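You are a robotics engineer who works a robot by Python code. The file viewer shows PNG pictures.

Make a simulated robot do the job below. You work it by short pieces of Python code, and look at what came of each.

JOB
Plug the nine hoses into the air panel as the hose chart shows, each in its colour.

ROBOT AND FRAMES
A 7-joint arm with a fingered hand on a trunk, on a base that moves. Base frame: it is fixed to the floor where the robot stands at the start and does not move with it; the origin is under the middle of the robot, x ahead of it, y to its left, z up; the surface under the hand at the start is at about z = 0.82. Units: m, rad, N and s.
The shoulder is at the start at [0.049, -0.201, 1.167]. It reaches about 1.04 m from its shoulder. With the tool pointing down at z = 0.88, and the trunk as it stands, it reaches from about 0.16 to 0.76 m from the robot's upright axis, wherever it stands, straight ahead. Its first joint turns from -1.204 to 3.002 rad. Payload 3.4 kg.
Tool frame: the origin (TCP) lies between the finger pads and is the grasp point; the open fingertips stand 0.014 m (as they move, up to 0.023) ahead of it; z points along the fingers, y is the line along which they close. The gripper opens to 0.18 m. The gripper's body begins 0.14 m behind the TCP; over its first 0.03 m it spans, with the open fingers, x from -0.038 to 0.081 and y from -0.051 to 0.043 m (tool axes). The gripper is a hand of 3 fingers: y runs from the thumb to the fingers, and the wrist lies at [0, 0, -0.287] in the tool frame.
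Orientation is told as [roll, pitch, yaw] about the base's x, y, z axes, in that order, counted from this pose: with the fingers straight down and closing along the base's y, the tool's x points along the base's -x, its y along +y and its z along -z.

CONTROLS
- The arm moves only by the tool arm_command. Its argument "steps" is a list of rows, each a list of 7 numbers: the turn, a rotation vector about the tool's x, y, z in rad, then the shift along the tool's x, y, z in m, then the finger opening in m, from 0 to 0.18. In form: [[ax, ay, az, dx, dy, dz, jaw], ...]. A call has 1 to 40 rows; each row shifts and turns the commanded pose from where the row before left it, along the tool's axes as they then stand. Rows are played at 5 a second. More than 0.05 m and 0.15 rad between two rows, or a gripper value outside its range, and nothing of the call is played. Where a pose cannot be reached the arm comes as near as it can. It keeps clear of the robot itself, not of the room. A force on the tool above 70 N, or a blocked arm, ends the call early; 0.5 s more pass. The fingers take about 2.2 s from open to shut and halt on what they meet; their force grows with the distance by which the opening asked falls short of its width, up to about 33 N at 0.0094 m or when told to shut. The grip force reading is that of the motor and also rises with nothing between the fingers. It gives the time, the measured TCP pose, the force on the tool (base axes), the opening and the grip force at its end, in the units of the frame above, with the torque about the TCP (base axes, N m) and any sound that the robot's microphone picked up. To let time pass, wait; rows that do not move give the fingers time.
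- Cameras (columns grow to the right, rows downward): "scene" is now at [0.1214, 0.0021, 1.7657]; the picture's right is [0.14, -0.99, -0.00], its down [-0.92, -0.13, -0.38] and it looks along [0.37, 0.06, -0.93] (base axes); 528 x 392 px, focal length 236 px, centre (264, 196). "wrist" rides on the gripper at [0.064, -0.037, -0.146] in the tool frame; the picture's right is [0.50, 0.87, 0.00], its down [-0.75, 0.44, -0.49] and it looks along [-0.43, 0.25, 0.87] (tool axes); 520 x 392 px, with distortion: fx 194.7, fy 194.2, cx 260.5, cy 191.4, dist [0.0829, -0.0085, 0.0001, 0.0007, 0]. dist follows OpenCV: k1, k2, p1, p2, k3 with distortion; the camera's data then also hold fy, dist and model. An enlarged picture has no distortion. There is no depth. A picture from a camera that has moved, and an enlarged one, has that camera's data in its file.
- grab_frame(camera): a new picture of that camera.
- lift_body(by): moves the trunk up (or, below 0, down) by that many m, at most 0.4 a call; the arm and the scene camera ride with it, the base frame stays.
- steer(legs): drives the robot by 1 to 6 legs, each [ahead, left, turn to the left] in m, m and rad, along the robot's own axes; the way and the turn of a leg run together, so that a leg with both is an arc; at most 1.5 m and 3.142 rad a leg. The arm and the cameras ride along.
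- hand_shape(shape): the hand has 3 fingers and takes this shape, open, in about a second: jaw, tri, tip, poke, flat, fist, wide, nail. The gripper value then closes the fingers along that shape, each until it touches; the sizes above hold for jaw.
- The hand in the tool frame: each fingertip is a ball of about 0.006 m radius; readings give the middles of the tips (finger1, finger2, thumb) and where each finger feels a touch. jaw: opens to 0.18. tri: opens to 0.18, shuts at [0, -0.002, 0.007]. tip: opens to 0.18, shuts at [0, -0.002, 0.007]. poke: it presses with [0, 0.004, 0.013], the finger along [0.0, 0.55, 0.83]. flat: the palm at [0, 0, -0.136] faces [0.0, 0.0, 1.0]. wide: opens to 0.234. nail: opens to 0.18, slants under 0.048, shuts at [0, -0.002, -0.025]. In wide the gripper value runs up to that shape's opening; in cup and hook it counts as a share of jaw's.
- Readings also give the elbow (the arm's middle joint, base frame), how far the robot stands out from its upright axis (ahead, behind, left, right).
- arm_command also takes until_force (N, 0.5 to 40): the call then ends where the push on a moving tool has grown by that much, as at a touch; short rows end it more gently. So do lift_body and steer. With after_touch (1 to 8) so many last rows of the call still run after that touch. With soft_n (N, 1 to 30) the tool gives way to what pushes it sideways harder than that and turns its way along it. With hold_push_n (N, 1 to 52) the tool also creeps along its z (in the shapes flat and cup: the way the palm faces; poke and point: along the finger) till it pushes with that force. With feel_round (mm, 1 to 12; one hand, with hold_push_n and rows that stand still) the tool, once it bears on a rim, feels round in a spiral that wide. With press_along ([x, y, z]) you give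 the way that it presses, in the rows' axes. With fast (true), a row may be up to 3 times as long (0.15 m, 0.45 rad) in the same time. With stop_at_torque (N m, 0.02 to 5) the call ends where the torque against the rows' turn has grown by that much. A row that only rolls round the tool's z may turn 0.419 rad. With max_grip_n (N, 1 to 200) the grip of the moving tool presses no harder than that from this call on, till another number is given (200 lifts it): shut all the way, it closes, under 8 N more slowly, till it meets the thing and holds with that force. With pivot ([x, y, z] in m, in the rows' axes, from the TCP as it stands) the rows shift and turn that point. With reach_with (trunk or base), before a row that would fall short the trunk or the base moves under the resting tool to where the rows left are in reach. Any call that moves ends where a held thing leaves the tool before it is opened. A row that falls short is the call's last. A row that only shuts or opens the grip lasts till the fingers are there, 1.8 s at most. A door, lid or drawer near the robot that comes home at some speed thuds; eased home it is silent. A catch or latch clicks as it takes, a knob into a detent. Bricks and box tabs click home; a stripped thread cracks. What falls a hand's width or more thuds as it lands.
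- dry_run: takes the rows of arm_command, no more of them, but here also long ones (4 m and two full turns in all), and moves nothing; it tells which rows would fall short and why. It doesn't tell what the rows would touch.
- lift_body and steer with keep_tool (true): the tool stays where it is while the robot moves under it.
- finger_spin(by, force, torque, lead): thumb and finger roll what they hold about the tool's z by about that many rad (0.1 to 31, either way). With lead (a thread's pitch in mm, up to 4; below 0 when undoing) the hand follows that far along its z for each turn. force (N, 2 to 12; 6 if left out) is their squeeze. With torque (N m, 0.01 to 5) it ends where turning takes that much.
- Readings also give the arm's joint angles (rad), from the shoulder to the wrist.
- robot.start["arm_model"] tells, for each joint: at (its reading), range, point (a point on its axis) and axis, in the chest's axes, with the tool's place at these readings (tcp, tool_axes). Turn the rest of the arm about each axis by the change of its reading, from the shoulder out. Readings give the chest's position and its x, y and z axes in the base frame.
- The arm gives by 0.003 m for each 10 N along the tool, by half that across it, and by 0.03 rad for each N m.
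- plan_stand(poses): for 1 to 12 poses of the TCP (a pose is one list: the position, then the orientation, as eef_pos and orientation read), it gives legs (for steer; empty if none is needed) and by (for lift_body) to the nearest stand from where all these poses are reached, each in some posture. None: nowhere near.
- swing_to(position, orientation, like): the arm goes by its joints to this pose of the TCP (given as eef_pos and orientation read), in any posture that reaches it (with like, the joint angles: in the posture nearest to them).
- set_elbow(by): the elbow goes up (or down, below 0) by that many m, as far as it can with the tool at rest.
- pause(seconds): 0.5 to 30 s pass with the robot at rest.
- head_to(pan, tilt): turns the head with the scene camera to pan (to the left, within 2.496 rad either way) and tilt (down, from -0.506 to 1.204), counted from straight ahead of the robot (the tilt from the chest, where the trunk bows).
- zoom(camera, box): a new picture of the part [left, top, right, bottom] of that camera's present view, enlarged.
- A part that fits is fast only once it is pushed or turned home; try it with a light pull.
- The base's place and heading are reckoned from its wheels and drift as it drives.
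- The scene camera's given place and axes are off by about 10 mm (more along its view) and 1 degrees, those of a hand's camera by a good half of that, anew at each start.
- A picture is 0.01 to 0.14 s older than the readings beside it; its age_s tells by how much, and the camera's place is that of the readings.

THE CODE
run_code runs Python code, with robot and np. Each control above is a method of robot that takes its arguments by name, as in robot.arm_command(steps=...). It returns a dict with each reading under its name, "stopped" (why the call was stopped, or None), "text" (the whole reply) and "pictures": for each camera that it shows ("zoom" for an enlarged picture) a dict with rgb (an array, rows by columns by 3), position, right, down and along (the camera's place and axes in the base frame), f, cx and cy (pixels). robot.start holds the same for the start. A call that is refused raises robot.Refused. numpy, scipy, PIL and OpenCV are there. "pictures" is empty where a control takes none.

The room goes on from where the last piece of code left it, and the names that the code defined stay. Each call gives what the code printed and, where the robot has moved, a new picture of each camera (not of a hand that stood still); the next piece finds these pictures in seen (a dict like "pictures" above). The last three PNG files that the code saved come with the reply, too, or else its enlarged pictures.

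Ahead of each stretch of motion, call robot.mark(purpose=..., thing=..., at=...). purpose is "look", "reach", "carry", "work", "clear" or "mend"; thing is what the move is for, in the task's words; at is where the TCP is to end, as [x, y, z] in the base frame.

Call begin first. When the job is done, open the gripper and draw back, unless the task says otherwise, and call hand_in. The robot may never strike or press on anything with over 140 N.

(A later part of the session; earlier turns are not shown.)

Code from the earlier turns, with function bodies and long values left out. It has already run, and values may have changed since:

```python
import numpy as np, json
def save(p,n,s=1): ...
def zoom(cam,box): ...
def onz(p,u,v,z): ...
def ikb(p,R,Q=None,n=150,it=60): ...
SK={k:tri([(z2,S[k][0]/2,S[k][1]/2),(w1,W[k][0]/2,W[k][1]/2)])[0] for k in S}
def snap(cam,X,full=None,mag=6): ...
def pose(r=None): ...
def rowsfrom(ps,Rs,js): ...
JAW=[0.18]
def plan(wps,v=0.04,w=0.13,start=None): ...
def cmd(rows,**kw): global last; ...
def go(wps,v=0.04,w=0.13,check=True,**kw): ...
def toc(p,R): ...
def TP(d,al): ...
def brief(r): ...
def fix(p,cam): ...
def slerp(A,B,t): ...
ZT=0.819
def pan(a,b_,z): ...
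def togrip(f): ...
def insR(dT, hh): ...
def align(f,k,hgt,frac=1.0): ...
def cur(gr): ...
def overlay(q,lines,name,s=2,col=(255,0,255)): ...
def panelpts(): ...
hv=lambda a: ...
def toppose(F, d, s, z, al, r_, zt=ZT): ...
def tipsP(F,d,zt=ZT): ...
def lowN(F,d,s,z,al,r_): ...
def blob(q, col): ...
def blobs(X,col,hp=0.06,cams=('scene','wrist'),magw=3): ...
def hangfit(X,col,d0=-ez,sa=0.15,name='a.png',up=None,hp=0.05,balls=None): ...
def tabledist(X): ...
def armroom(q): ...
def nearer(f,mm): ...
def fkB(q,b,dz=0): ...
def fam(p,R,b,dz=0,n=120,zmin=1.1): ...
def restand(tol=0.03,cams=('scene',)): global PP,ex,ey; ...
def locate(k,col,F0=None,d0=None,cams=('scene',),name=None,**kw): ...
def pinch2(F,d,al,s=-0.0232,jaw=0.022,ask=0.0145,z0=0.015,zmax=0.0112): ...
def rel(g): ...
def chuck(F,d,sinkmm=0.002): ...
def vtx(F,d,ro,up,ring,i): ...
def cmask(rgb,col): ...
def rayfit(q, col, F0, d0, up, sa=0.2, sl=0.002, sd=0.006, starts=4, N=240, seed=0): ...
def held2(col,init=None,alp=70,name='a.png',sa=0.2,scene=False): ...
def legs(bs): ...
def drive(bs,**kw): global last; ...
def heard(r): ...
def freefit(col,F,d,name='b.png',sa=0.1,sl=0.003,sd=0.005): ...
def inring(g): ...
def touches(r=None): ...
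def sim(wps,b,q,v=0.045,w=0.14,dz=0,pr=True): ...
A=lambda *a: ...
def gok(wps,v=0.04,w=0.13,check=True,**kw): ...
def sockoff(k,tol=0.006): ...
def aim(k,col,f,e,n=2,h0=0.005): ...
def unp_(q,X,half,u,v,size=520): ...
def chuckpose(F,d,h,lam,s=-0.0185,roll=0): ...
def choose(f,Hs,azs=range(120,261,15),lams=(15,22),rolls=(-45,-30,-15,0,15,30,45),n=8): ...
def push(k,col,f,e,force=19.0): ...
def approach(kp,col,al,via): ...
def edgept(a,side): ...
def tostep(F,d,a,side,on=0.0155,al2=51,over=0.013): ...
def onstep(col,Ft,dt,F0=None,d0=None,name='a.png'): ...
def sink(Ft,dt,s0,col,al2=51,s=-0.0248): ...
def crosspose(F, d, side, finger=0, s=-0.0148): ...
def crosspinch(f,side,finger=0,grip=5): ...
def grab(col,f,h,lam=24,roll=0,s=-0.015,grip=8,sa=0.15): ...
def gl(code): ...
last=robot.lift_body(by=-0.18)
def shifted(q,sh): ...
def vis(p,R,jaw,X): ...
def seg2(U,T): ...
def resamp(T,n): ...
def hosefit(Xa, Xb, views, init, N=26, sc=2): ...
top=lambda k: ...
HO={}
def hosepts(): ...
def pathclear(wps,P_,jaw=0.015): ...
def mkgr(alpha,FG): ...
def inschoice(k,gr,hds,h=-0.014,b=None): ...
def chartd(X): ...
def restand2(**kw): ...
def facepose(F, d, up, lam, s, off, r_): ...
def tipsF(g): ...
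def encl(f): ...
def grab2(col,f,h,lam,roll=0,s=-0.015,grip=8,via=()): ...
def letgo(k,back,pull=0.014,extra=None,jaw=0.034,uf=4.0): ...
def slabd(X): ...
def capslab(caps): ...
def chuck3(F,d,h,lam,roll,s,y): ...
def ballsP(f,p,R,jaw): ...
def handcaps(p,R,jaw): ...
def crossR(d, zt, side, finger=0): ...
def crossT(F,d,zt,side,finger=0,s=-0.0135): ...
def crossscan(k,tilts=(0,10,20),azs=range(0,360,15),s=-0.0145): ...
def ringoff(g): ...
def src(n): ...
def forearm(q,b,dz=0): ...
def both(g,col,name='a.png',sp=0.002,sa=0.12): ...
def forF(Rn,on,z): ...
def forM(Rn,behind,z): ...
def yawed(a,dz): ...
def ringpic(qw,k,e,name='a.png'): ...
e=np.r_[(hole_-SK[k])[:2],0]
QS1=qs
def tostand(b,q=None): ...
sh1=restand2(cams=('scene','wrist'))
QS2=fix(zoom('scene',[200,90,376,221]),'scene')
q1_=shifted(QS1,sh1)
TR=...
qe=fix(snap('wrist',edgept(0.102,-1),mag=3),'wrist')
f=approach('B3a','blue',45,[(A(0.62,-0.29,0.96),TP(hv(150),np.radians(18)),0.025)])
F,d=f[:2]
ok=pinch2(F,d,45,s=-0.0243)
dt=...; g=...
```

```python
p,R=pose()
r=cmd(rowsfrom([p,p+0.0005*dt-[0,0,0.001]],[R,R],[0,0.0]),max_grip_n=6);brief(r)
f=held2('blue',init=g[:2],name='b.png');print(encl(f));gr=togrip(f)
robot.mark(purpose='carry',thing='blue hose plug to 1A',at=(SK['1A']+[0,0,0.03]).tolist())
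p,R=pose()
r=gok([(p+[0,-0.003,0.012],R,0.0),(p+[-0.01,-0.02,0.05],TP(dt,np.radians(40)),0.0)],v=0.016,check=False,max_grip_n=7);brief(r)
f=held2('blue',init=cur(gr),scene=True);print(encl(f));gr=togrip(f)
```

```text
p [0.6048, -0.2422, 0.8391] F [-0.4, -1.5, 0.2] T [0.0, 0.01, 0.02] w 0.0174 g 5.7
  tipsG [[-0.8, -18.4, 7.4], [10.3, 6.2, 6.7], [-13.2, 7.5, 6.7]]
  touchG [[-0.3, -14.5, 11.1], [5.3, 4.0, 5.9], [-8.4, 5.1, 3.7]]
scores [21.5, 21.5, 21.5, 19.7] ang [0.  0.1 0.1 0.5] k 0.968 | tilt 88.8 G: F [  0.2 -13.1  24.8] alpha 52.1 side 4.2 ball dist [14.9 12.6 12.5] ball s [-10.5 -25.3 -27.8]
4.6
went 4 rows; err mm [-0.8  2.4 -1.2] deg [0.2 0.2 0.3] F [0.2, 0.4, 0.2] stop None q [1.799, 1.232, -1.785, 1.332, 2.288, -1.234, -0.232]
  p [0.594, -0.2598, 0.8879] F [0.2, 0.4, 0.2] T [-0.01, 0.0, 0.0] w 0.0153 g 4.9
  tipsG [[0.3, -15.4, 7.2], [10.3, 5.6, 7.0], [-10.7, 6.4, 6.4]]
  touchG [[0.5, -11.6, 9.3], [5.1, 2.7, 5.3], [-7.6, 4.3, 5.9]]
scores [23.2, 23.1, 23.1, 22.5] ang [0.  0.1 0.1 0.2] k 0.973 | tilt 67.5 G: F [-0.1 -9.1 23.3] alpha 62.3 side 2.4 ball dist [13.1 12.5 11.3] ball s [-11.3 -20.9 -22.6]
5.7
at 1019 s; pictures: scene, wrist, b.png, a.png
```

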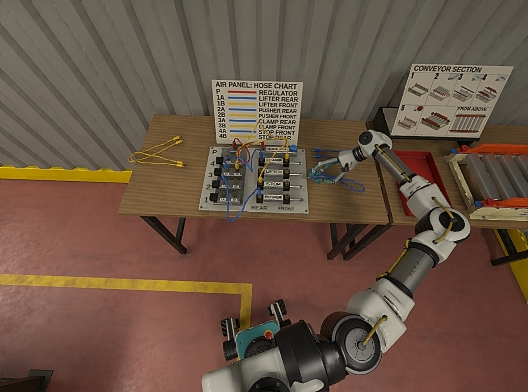

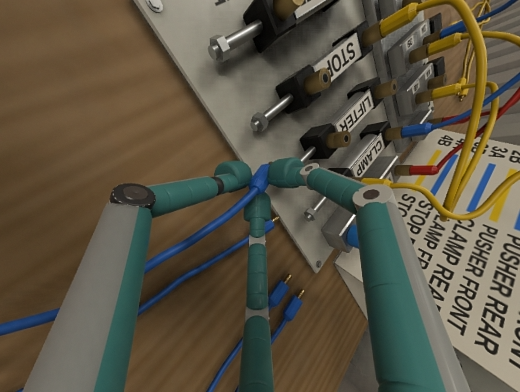

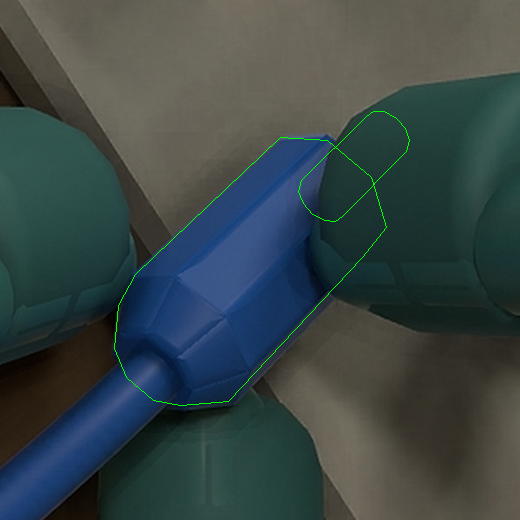

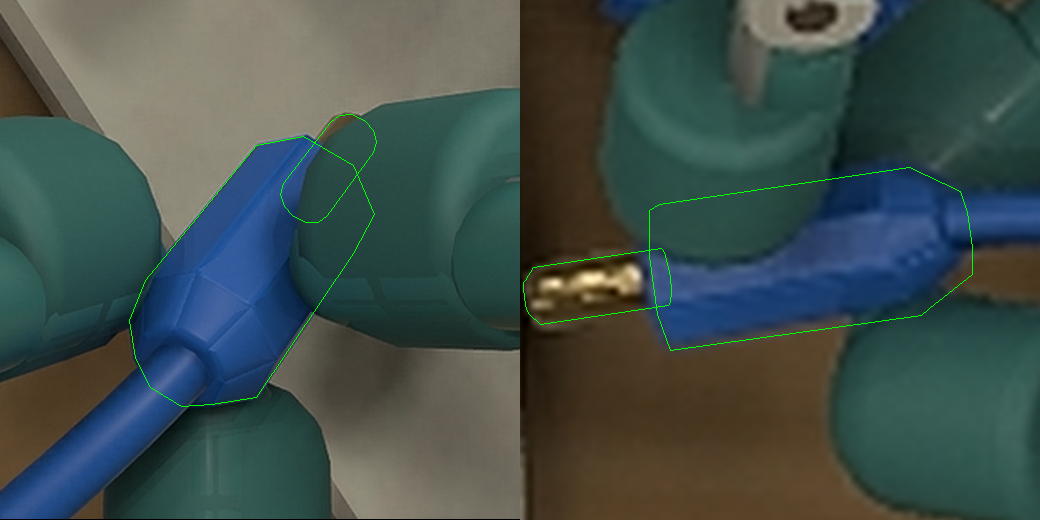

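```python
k='1A';grE=mkgr(68,[0,-7,23.5]);Ri=insR(grE[1],hv(120+180));Ti=SK[k]+[0,0,0.016]-Ri@(grE[0]+0.0145*grE[1])
W1=[(A(0.53,-0.30,1.05),TP(hv(90),np.radians(35)),0.0),(A(0.42,-0.32,1.22),TP(hv(72),np.radians(35)),0.0),(A(0.335,-0.30,1.28),TP(hv(60),np.radians(38)),0.0),(A(0.285,-0.18,1.2),TP(hv(68),np.radians(27)),0.0),(A(0.265,0.04,1.08),TP(hv(95),np.radians(12)),0.0),(A(0.29,0.20,1.05),TP(hv(115),np.radians(0)),0.0)]
W2=[(A(0.38,0.215,1.04),slerp(W1[-1][1],Ri,0.6),0.0),(Ti+[-0.012,0.03,0.05],Ri,0.0),(Ti,Ri,0.0,0.02)]
q=sim(W1+W2,np.array(last['robot x, y, heading']),np.array(last['joint angles']))
print(pathclear(W1+W2,hosepts())[-25:])
rows=plan(W1+W2,0.045,0.14);print(len(rows),robot.dry_run(steps=rows[:40])['text'][:400])
```

```text
35 rows; end [ 1.93  0.06 -1.91  1.29  1.73 -1.68  0.52  0.    1.26] min margins [0.38 0.35 0.66 0.11 0.56 0.14 1.57] err 0.0 elbow 1.19
[110, 113, 118, 124, 132, 139, 144, 148, 149, 148, 148, 148, 141, 134, 127, 120, 110, 97, 82, 67, 51, 37, 22, 9, 3]
35 every row is in reach
fingertips at the last pose, as now bent (base frame): [[0.46, 0.152, 0.925], [0.476, 0.14, 0.934], [0.46, 0.131, 0.934]]
at 1022 s; pictures: scene, wrist
```

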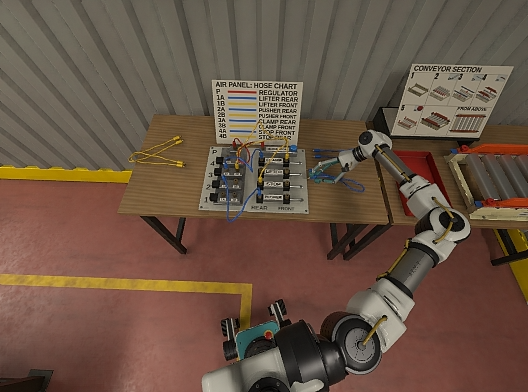

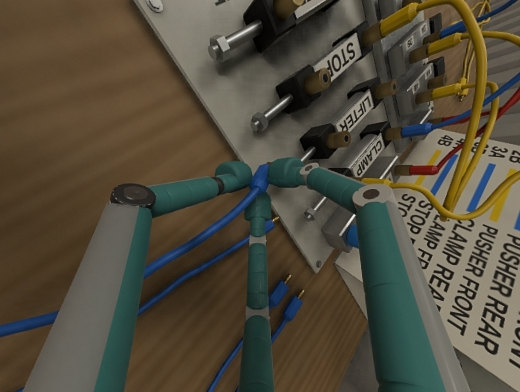

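```python
r=gok(W1,0.042,0.14,check=False);brief(r);print(heard(r))
save(zoom('scene',[150,130,326,261]),'b.png',2)
f=held2('blue',init=cur(gr));gr=togrip(f)
```

```text
went 26 rows; err mm [-2.1  0.1  2.1] deg [ 0.2 -0.2  0.1] F [0.1, 0.4, -0.4] stop None q [2.11, 0.176, -1.62, 1.663, 2.009, -1.567, 0.92]
  p [0.2879, 0.2001, 1.0521] F [0.1, 0.4, -0.4] T [0.04, 0.03, -0.02] w 0.0153 g 4.8
  tipsG [[0.3, -16.0, 6.8], [9.0, 4.2, 7.1], [-9.7, 5.5, 5.2]]
  touchG [[-0.1, -11.3, 8.2], [6.4, 1.5, 5.2], [-5.9, 2.6, 6.7]]
[]
scores [26.9, 26.7, 26.7, 18.9] ang [0.  0.1 0.2 0.4] k 0.972 | tilt 24.4 G: F [-4.6 -9.8 24. ] alpha 68.6 side -11.9 ball dist [12.3 11.3 12.2] ball s [-14.5 -23.2 -21.6]
at 1030 s; pictures: scene, wrist, b.png, a.png
```

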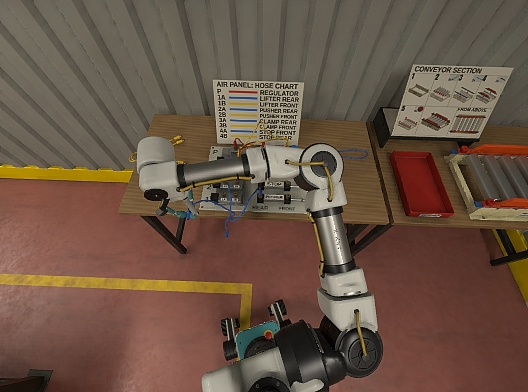

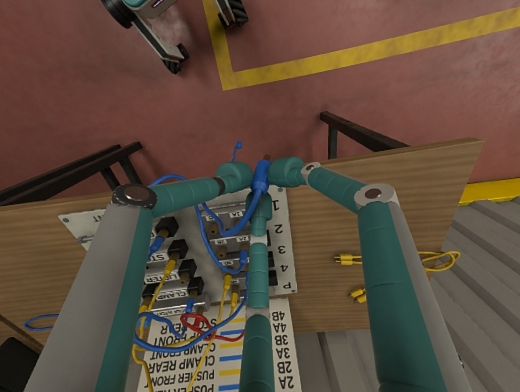

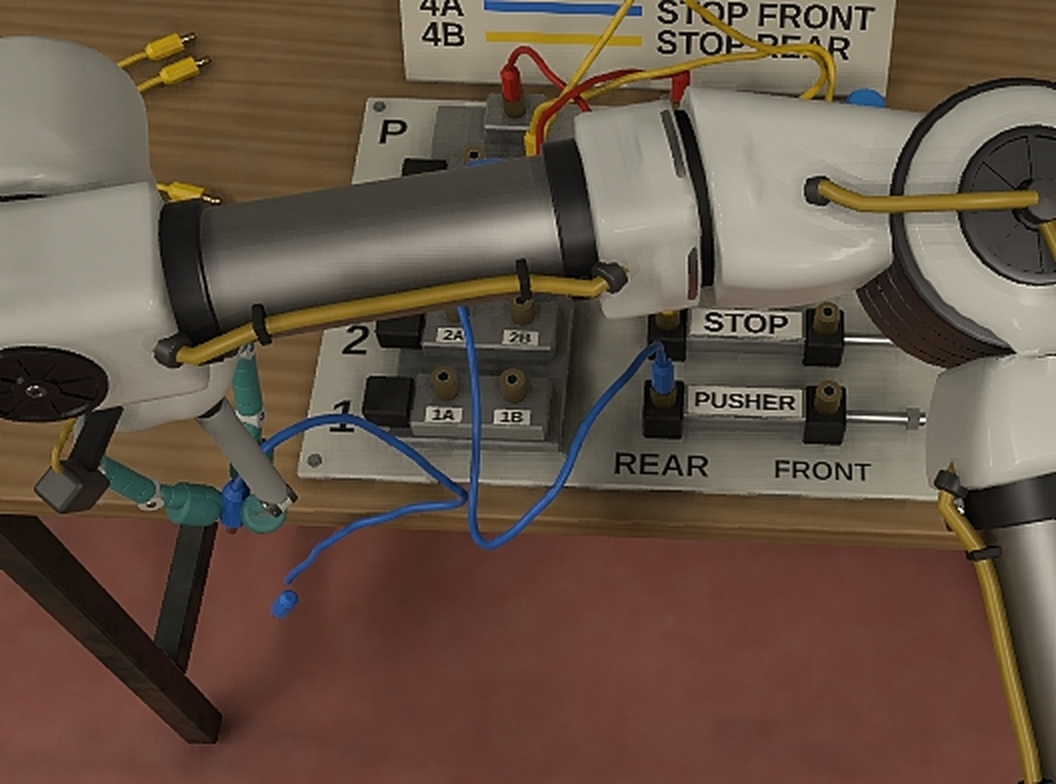

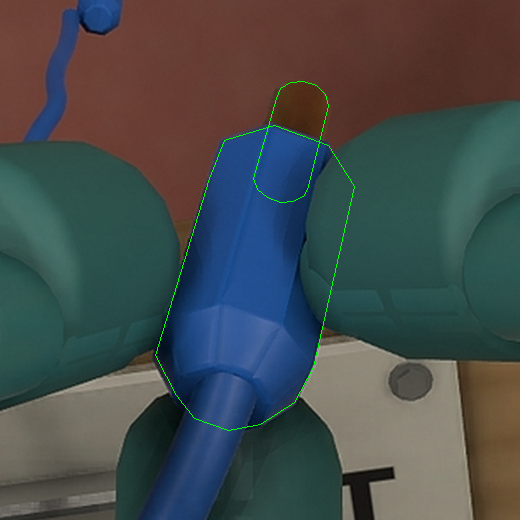

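```python
b0=np.array(last['robot x, y, heading']);qc=np.array(last['joint angles']);p,R=pose()
for hd in (30,45,60,75,120):
    Ri=insR(gr[1],hv(hd+180));Ti=SK[k]+[0,0,0.016]-Ri@(gr[0]+0.0145*gr[1])
    Q,e_=ikb(*toc(Ti-[0,0,0.03],Ri),Q=qc[None].copy(),it=30);print(hd,Q[0].round(2),e_)
    if e_[0]<1e-3 and Q[0][3]>0.7 and Q[0][5]>-1.95: break
W2=[(A(0.33,0.25,1.04),slerp(R,Ri,0.6),0.0),(A(0.41,0.225,1.0),Ri,0.0),(Ti+[-0.008,0.03,0.035],Ri,0.0),(Ti,Ri,0.0,0.02)]
r=gok(W2,0.035,0.13);brief(r)
save(zoom('scene',[150,130,326,261]),'b.png',2)
f=held2('blue',init=cur(gr),scene=True);e=sockoff(k,0.012);print('tip off',((f[0]+0.0142*f[1]-SK[k]-e)*1000).round(1))
```

```text
30 [ 1.69 -0.25 -1.65  0.35  1.65 -1.98  1.57] [0.0029054]
45 [ 1.81 -0.19 -2.02  0.61  1.99 -1.84  1.44] [0.]
60 [ 1.86 -0.12 -2.02  0.86  1.94 -1.76  1.33] [0.]
DRY would fall short: row 8, 9 (row 8: joint 2, 6 at its end (1 is at the shoulder); short by 0.007 m and 0.035 rad; another posture of the arm reaches the last pose; with reach_with the robot looks for a place from which the rows are in reach)
fingertips at the last pose, as now bent (base frame): [[0.478, 0.149, 0.926], [0.473, 0.13, 0.935], [0.457, 0.139, 0.932]]
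Traceback (most recent call last):
  File "code421", line 8, in <module>
    r=gok(W2,0.035,0.13);brief(r)
  File "code217", line 3, in gok
    r=go(wps,v,w,check,**kw)
  File "code13", line 39, in go
    if not dryok(d): print('DRY',d['text']);raise RuntimeError('dry run')
                                            ^^^^^^^^^^^^^^^^^^^^^^^^^^^^^
RuntimeError: dry run
at 1033 s; pictures: scene, wrist
```

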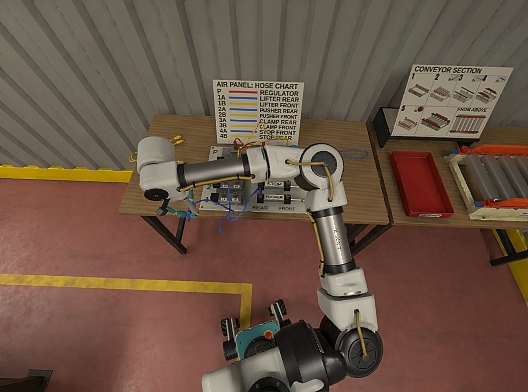

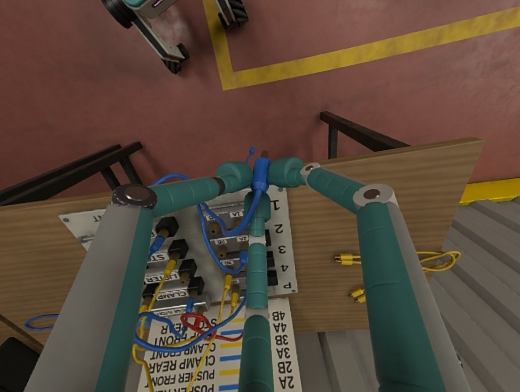

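```python
Ri=insR(gr[1],hv(62+180));Ti=SK[k]+[0,0,0.016]-Ri@(gr[0]+0.0145*gr[1]);Ru=TP(hv(70),0.02)
W2=[(A(0.33,0.245,1.03),slerp(R,Ru,0.7),0.0),(A(0.41,0.205,0.985),slerp(Ru,Ri,0.4),0.0),(Ti+[-0.008,0.02,0.025],slerp(Ru,Ri,0.85),0.0),(Ti,Ri,0.0,0.02)]
r=gok(W2,0.035,0.13);brief(r)
save(zoom('scene',[150,130,326,261]),'b.png',2)
f=held2('blue',init=cur(gr),scene=True);e=sockoff(k,0.012);print('tip off',((f[0]+0.0142*f[1]-SK[k]-e)*1000).round(1))
```

```text
went 11 rows; err mm [2.1 0.4 2.1] deg [-0.4  0.3 -0.3] F [0.4, 0.3, -0.4] stop None q [1.906, -0.098, -1.977, 0.908, 1.918, -1.796, 1.318]
  p [0.4678, 0.1411, 0.9402] F [0.4, 0.3, -0.4] T [0.01, 0.02, 0.0] w 0.013 g 4.9
  tipsG [[1.4, -15.6, 6.8], [8.2, 5.3, 6.7], [-9.5, 5.7, 7.1]]
  touchG [[1.2, -11.3, 8.4], [4.9, 2.6, 4.7], [-6.0, 2.1, 7.8]]
scores [29.4, 29.4, 29.4, 28.8] ang [0.  0.  0.  0.3] k 0.972 | tilt 6.2 G: F [ -8.2 -10.2  25.4] alpha 68.8 side -18.1 ball dist [12.5 11.5 11.7] ball s [-17.6 -27.  -21.3]

socket offset mm [-0.6 -0.7  0. ] ['1A', '2B', '4A', 'LR', 'SF'] [1 1 1 1 0]
tip off [-1.4  3.6 16.3]
at 1041 s; pictures: scene, wrist, b.png, a.png
```

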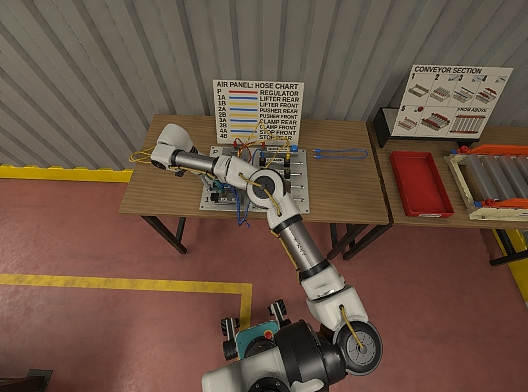

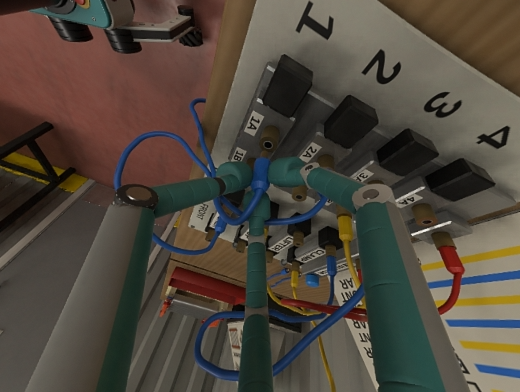

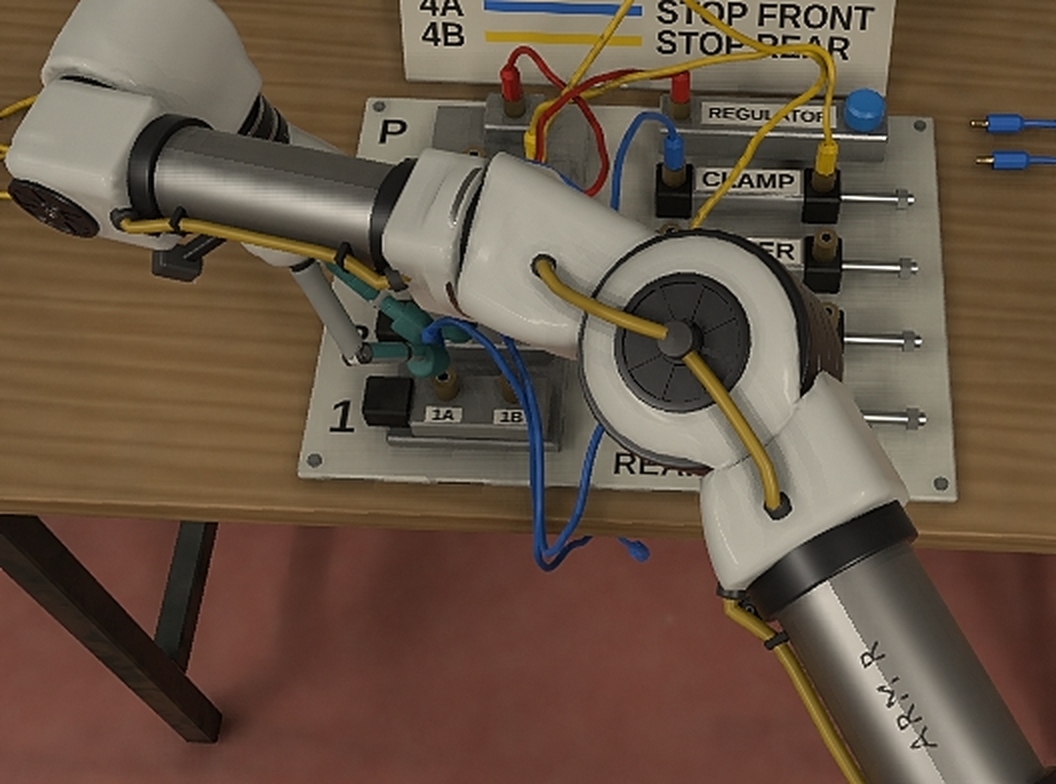

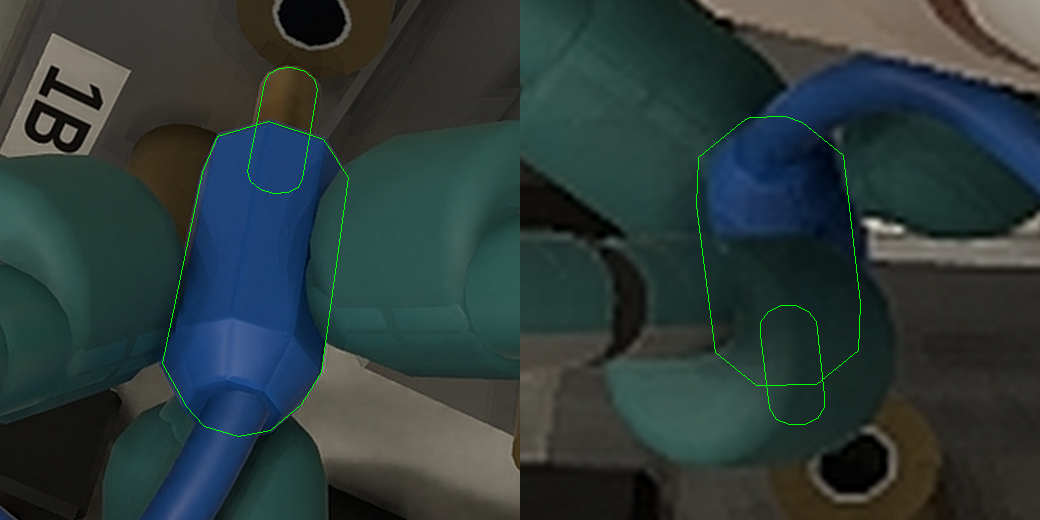

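```python
robot.mark(purpose='work',thing='blue plug into 1A',at=(SK[k]+[0,0,0.025]).tolist())
T,R2,gr=align(f,k,0.004,frac=0.7);T=T+e
r=gok([(T,R2,None)],v=0.012,w=0.1,check=False)
f=held2('blue',init=cur(gr),name='b.png',sa=0.1);off=f[0]+0.0142*f[1]-SK[k]-e;print('tip off',(off*1000).round(1))
T,R2,gr=align(f,k,-0.009,frac=0.5);T=T+e;p,R=pose()
if last['gripper_width']>0.006:
    r=go([(np.r_[T[:2],p[2]-0.0005],R2,None),(T,R2,None)],v=0.003,until_force=4.0,check=False);brief(r)
    f=held2('blue',init=cur(gr),sa=0.12,scene=True);off=f[0]+0.0142*f[1]-SK[k]-e;print('tip off mm',(off*1000).round(1))
```

```text
went 2 rows; err mm [ 0.4  1.1 -0.6] deg [ 0.1 -0.1 -0.1] F [0.1, 0.3, -0.5] stop None q [1.901, -0.11, -2.011, 0.956, 1.883, -1.78, 1.379]
scores [29.4, 29.3, 29.2, 29.1] ang [0.  0.2 0.3 0.2] k 0.974 | tilt 2.7 G: F [ -8.2 -10.6  26.6] alpha 70.8 side -18.0 ball dist [11.9 11.8 12.4] ball s [-19.2 -27.9 -22.2]
tip off [0.4 0.4 2.5]
went 5 rows; err mm [ 0.7 -1.2  6.8] deg [0.3 0.1 0.1] F [0.1, -0.3, 1.4] stop stopped in row 5: the force on the tool changed by as much as was asked; the commanded pose now lies on the row's line, as far along as the tool got q [1.909, -0.089, -2.012, 1.018, 1.869, -1.758, 1.422]
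  p [0.4662, 0.1383, 0.9233] F [0.1, -0.3, 1.4] T [0.02, -0.02, 0.0] w 0.0139 g 6.2
  tipsG [[2.0, -14.3, 6.5], [8.2, 5.3, 6.7], [-8.6, 4.9, 6.4]]
  touchG [[1.1, -11.3, 7.7], [5.6, 2.1, 4.8], [-5.4, 2.1, 6.6]]
  > stopped in row 5: the force on the tool changed by as much as was asked; the commanded pose now lies on the row's line, as far along as the tool got
scores [27.9, 27.9, 27.3, 27.2] ang [0.  0.  0.1 0.2] k 0.976 | tilt 1.0 G: F [ -6.5 -11.1  25.4] alpha 69.9 side -18.2 ball dist [10.  11.2 12.6] ball s [-18.5 -26.6 -21.5]
tip off mm [ 2.4 -1.2 -0.6]
at 1044 s; pictures: scene, wrist, b.png, a.png
```

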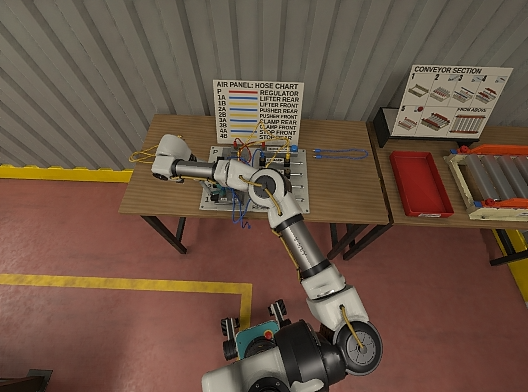

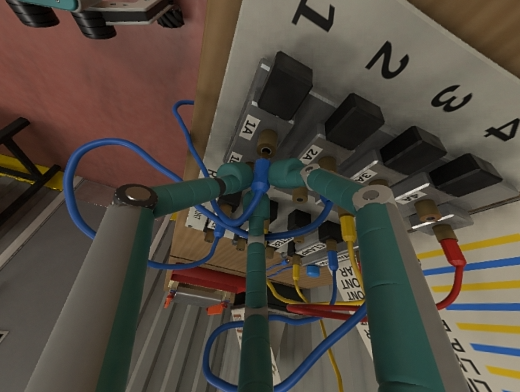

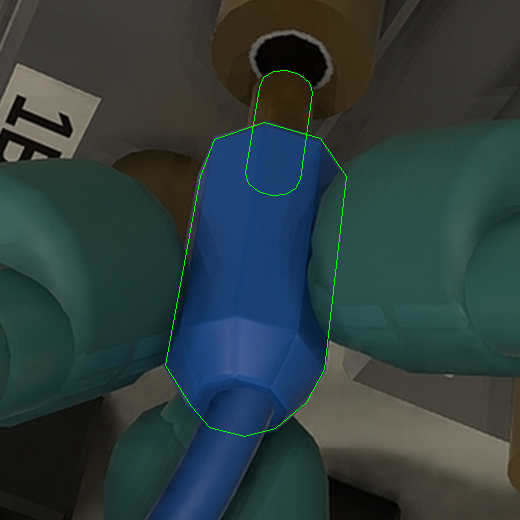

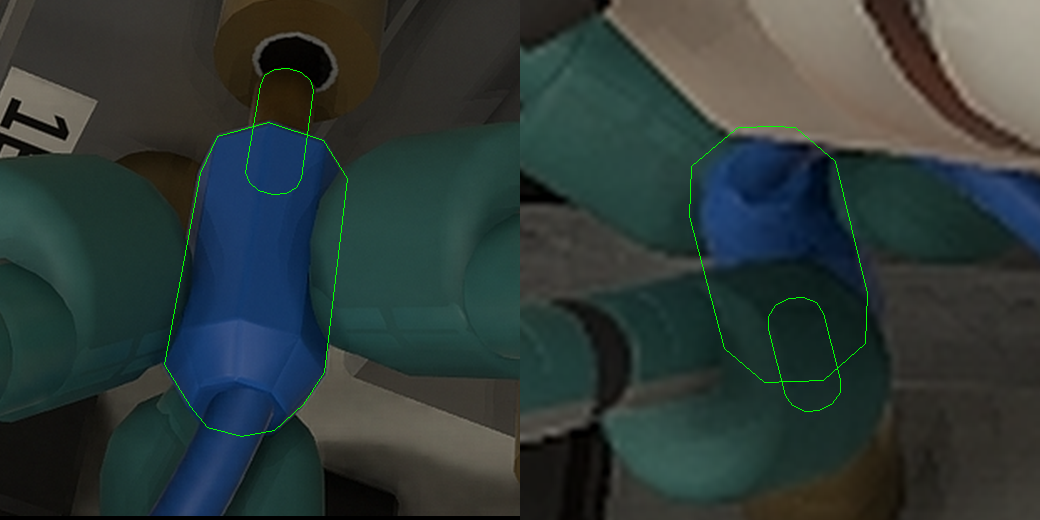

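```python
p,R=pose();sft=-1.15*off*[1,1,0]
r=gok([(p+[0,0,0.0012],R,None),(p+sft+[0,0,0.0012],R,None)],v=0.004,check=False)
p,R=pose()
r=go([(p-[0,0,0.011],R,None)],v=0.003,until_force=4.5,check=False);brief(r)
f=held2('blue',init=cur(gr),sa=0.12,scene=True);off=f[0]+0.0142*f[1]-SK[k]-e;print('tip off mm',(off*1000).round(1))
```

```text
went 2 rows; err mm [-1.3 -1.4  0.1] deg [0. 0. 0.] F [-0.5, 0.5, -1.0] stop None q [1.913, -0.086, -2.009, 1.033, 1.871, -1.758, 1.435]
went 4 rows; err mm [ 0.4 -0.7  9.5] deg [0. 0. 0.] F [-0.4, 0.3, 1.2] stop stopped in row 3: the force on the tool changed by as much as was asked; the commanded pose now lies on the row's line, as far along as the tool got q [1.908, -0.086, -2.005, 1.03, 1.866, -1.759, 1.433]
  p [0.4625, 0.1375, 0.9231] F [-0.4, 0.3, 1.2] T [0.06, 0.03, -0.01] w 0.0134 g 7.1
  tipsG [[1.9, -15.1, 7.1], [6.9, 6.1, 7.3], [-8.6, 4.9, 6.4]]
  touchG [[1.3, -11.7, 8.7], [5.2, 2.6, 4.8], [-5.7, 2.0, 6.7]]
  > stopped in row 3: the force on the tool changed by as much as was asked; the commanded pose now lies on the row's line, as far along as the tool got
scores [24.5, 24.5, 24.4, 24.3] ang [0.  0.1 0.  0.3] k 0.98 | tilt 1.8 G: F [ -6.9 -11.4  24.1] alpha 71.1 side -18.3 ball dist [ 9.7 12.8 12.9] ball s [-16.9 -24.8 -20.3]
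tip off mm [-1.7 -1.1  0.2]
at 1046 s; pictures: scene, wrist, a.png
```

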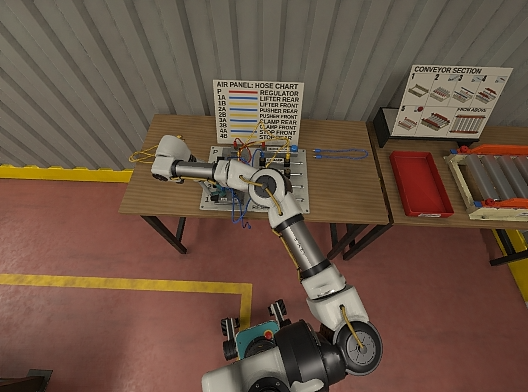

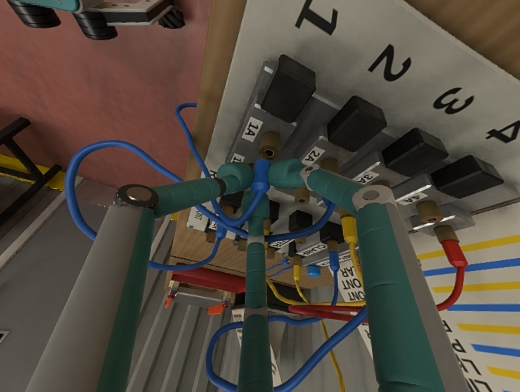

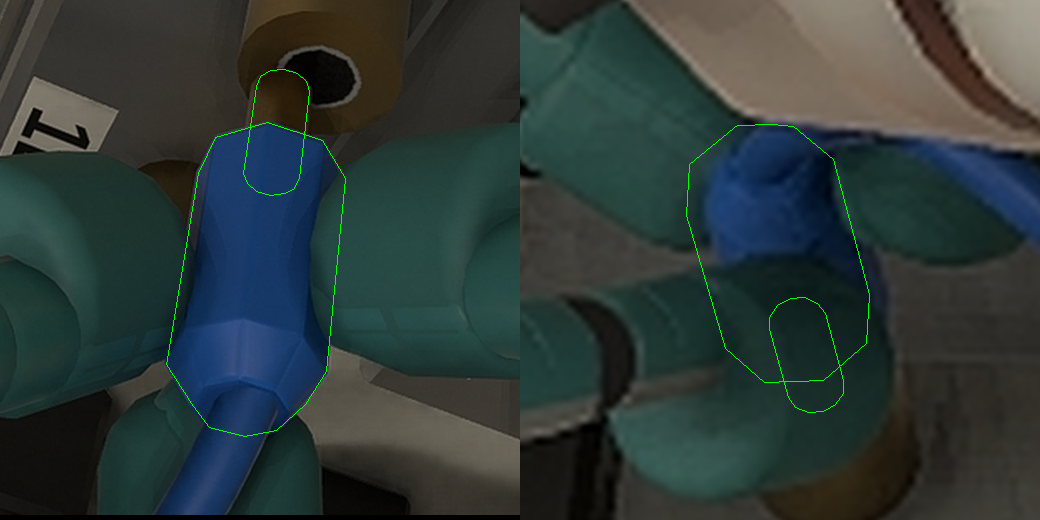

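```python
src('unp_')
qw=fix(snap('wrist',f[0]-0.010*f[1],mag=5),'wrist');c=qw['position']
ff=(c+(f[0]-c)/0.98,f[1]);Xc=ff[0]-0.012*ff[1]
uh=unp_(qw,Xc,0.027,320,75);ut=unp_(qw,Xc,0.027,283,96);print(uh,ut)
H_=onz(qw,*uh,SK[k][2]);T_=onz(qw,*ut,SK[k][2]+0.0025);print(H_,T_,((H_-T_)*1000).round(1),(H_-SK[k]))
```

```text
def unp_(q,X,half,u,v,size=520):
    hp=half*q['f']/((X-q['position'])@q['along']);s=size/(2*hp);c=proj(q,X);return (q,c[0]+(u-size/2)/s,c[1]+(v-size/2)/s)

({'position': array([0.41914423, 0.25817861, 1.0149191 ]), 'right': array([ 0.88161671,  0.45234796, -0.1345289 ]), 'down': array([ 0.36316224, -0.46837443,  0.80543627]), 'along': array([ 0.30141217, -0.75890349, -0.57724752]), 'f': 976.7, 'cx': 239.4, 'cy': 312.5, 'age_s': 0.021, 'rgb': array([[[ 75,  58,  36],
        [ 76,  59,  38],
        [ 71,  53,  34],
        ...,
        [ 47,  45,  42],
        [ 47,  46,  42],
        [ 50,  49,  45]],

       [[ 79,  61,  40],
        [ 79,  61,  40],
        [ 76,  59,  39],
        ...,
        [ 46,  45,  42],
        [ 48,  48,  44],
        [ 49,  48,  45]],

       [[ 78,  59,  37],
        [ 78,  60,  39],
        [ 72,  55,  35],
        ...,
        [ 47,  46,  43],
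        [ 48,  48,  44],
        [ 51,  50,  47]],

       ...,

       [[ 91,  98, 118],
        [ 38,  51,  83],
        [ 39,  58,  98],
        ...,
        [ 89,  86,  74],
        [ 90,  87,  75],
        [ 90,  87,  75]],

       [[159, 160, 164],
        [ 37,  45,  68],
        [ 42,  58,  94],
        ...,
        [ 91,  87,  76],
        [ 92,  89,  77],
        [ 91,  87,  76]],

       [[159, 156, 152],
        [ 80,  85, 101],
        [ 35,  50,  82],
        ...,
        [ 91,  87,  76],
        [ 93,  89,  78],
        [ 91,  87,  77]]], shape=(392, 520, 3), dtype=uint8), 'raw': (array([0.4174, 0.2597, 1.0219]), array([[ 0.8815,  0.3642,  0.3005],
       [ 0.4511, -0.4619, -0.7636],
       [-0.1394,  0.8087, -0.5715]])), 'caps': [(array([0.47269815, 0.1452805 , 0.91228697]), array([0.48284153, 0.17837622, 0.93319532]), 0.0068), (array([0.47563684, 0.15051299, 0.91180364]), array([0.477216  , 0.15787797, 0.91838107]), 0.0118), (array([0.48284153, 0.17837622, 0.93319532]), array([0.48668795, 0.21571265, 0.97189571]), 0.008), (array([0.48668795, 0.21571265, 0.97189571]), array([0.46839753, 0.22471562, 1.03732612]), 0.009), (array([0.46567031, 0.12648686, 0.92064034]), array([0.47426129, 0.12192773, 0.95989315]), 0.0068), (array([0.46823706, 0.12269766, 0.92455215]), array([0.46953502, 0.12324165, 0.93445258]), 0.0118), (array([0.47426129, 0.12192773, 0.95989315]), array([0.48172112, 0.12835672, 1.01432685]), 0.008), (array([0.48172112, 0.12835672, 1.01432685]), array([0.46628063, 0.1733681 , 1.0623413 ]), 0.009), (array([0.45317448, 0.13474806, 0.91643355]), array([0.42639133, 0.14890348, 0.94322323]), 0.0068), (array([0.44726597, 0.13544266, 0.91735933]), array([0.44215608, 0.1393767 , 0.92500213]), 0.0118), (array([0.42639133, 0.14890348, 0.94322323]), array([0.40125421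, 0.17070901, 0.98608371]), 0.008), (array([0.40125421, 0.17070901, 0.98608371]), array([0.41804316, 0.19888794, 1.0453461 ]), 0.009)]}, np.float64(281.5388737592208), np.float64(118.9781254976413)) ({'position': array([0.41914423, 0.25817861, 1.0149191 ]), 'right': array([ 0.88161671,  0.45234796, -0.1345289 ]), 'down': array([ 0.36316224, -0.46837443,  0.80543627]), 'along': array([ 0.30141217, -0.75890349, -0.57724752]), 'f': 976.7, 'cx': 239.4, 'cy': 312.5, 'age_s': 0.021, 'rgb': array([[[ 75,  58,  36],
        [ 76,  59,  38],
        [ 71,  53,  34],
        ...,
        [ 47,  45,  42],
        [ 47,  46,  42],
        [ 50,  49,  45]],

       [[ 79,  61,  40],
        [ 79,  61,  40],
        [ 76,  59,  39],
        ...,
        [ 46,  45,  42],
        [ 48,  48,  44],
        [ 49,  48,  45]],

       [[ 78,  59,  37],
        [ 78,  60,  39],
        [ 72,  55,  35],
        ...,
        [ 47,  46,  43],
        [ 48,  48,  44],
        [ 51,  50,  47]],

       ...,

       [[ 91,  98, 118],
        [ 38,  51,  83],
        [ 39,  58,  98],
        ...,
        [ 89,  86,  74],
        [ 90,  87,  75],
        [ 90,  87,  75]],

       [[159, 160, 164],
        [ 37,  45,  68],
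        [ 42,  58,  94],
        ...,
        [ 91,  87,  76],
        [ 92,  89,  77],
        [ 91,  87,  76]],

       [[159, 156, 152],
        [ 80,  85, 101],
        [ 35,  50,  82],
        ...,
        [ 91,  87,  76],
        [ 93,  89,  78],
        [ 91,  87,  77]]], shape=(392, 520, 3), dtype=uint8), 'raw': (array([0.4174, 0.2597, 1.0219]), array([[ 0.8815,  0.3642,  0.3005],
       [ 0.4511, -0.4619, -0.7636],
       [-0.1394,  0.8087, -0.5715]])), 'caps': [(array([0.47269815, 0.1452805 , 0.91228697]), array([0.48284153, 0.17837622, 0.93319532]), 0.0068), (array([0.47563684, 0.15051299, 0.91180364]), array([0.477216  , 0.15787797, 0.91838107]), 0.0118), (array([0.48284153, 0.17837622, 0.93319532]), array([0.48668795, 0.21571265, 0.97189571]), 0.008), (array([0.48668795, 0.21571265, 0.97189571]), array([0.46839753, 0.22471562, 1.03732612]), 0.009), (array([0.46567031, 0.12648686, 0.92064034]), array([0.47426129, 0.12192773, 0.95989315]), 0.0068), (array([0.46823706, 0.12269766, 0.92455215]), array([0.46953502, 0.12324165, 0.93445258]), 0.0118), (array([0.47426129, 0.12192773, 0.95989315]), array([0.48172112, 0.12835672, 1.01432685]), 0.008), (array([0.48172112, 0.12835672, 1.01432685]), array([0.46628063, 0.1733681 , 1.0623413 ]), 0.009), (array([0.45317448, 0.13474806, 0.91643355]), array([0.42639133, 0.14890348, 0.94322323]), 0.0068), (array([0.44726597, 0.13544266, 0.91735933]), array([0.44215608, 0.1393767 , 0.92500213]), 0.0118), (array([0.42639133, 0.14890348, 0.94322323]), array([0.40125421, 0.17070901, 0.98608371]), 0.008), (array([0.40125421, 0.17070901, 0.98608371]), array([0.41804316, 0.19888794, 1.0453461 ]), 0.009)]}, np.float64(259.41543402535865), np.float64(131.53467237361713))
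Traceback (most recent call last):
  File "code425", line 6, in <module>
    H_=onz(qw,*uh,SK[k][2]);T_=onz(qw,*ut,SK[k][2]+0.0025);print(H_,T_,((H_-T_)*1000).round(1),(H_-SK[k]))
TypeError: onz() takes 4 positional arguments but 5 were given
at 1046 s; pictures: 3273_zoom.png
```

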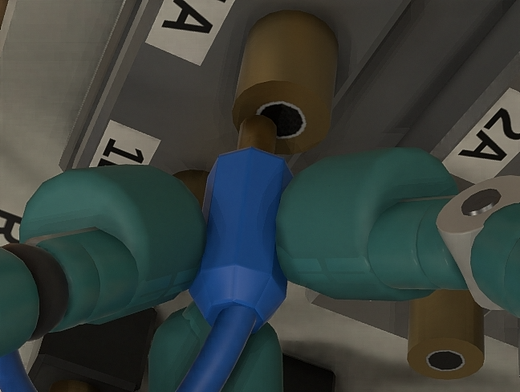

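```python
H_=onz(*uh,SK[k][2]);T_=onz(*ut,SK[k][2]+0.0025);sft=(H_-T_)*[1,1,0];print((sft*1000).round(1),((H_-SK[k])*1000).round(1))
def hopin(sft,lift=0.0015,depth=0.011):
    p,R=pose();tg=p+sft+[0,0,lift]
    r=cmd(rowsfrom([p,p+[0,0,lift],tg],[R]*3,[0,JAW[0],JAW[0]]))
    p,R=pose();er=(tg-p)*[1,1,0];print('landed off mm',(er*1000).round(1))
    if np.linalg.norm(er)<0.0009: er*=0
    r=go([(p+0.8*er-[0,0,0.0003],R,None),(p+0.8*er-[0,0,depth],R,None)],v=0.003,until_force=4.5,check=False);brief(r);return r
hopin(sft)
e=(H_-SK[k])*[1,1,0]
f=held2('blue',init=cur(gr),sa=0.12,scene=True);off=f[0]+0.0142*f[1]-SK[k]-e;print('tip off mm',(off*1000).round(1))
```

```text
[ 2.8  2.8 -0. ] [0.7 1.3 0. ]
landed off mm [ 0.2 -2.   0. ]
went 5 rows; err mm [ 1.1 -0.4  4.8] deg [-0.1 -0.  -0.1] F [-0.3, 1.0, -3.2] stop stopped in row 5: the force on the tool changed by as much as was asked; the commanded pose now lies on the row's line, as far along as the tool got q [1.894, -0.091, -2.002, 1.012, 1.852, -1.759, 1.428]
  p [0.4663, 0.1403, 0.918] F [-0.3, 1.0, -3.2] T [0.05, 0.06, 0.01] w 0.0121 g 6.5
  tipsG [[1.9, -15.1, 7.1], [6.9, 6.1, 7.3], [-9.1, 5.6, 7.1]]
  touchG [[1.2, -11.7, 8.3], [5.3, 3.3, 5.1], [-5.4, 2.4, 7.7]]
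  > stopped in row 5: the force on the tool changed by as much as was asked; the commanded pose now lies on the row's line, as far along as the tool got
scores [23.3, 23.2, 23.2, 23.1] ang [0.  0.  0.1 0.1] k 0.974 | tilt 2.0 G: F [ -8.2 -10.9  25.6] alpha 68.8 side -19.0 ball dist [11.5 11.4 12.1] ball s [-18.2 -26.9 -21.7]
tip off mm [-0.4 -0.2 -6.5]
at 1049 s; pictures: scene, wrist, a.png
```

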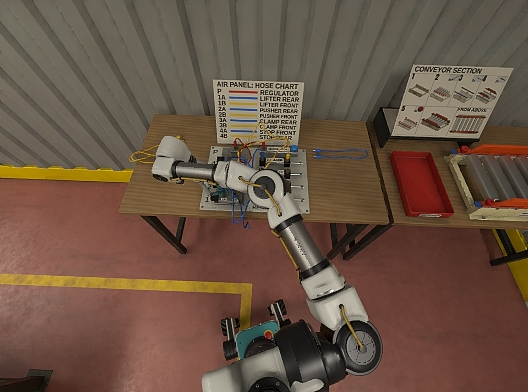

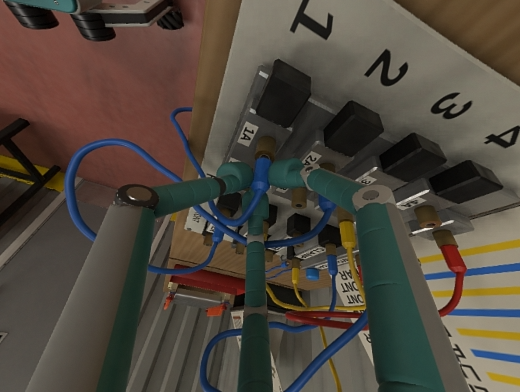

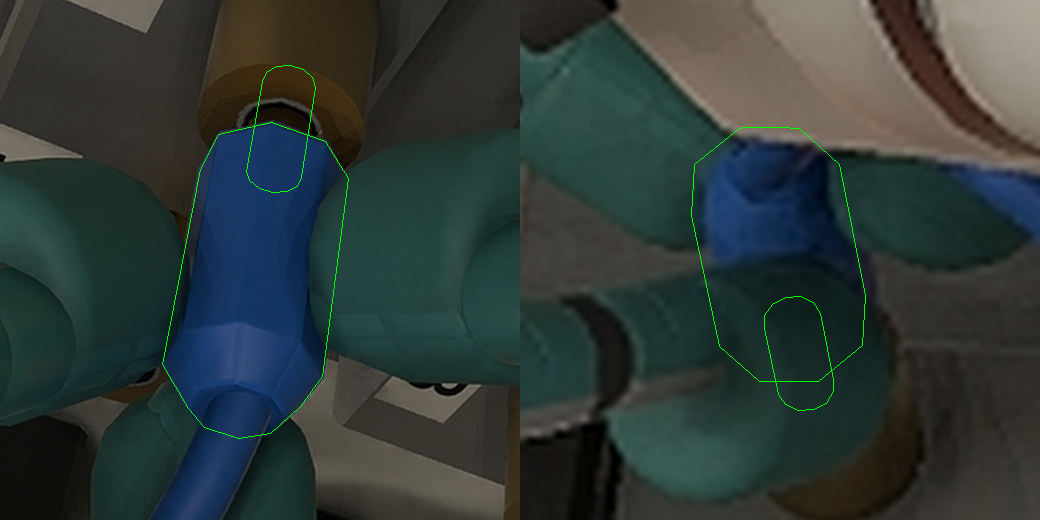

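```python
sn=push(k,'blue',f,e);print(sn)
if sn:
    p,R=pose();back=A(-0.012,0.04,0)
    r=letgo('1A',back,pull=0.013,extra=[(A(0.40,0.22,1.03),TP(hv(60),0.0),0.03)]);PP=panelpts()
    save(zoom('scene',[150,130,326,261]),'a.png',2)
```

```text
went 10 rows; err mm [-1.7  2.2  5.6] deg [ 0.   0.3 -0.1] F [-1.0, 1.3, 12.5] stop None q [1.869, -0.098, -2.004, 1.002, 1.833, -1.749, 1.431]
  p [0.4644, 0.143, 0.9046] F [-1.0, 1.3, 12.5] T [0.01, -0.05, 0.03] w 0.0131 g 6.9
  tipsG [[5.7, -12.7, 5.8], [6.7, 7.9, 6.2], [-8.1, 4.4, 6.0]]
  touchG [[3.4, -9.9, 6.7], [5.4, 4.9, 4.7], [-5.1, 2.4, 6.7]]
  > heard: snap
went down mm 13.4 of 8.0
True
pull: F [0.7, 0.9, -7.8] rose mm 4.7 ['mean force: [0.12, 1.04, -5.58]']
went 7 rows; err mm [ 2.2 -0.6  1.8] deg [-0.3  0.1  0.3] F [-0.2, 0.5, -0.4] stop None q [2.1, 0.101, -1.754, 1.299, 2.007, -1.555, 1.567]
heard []
at 1063 s; pictures: scene, wrist, a.png
```

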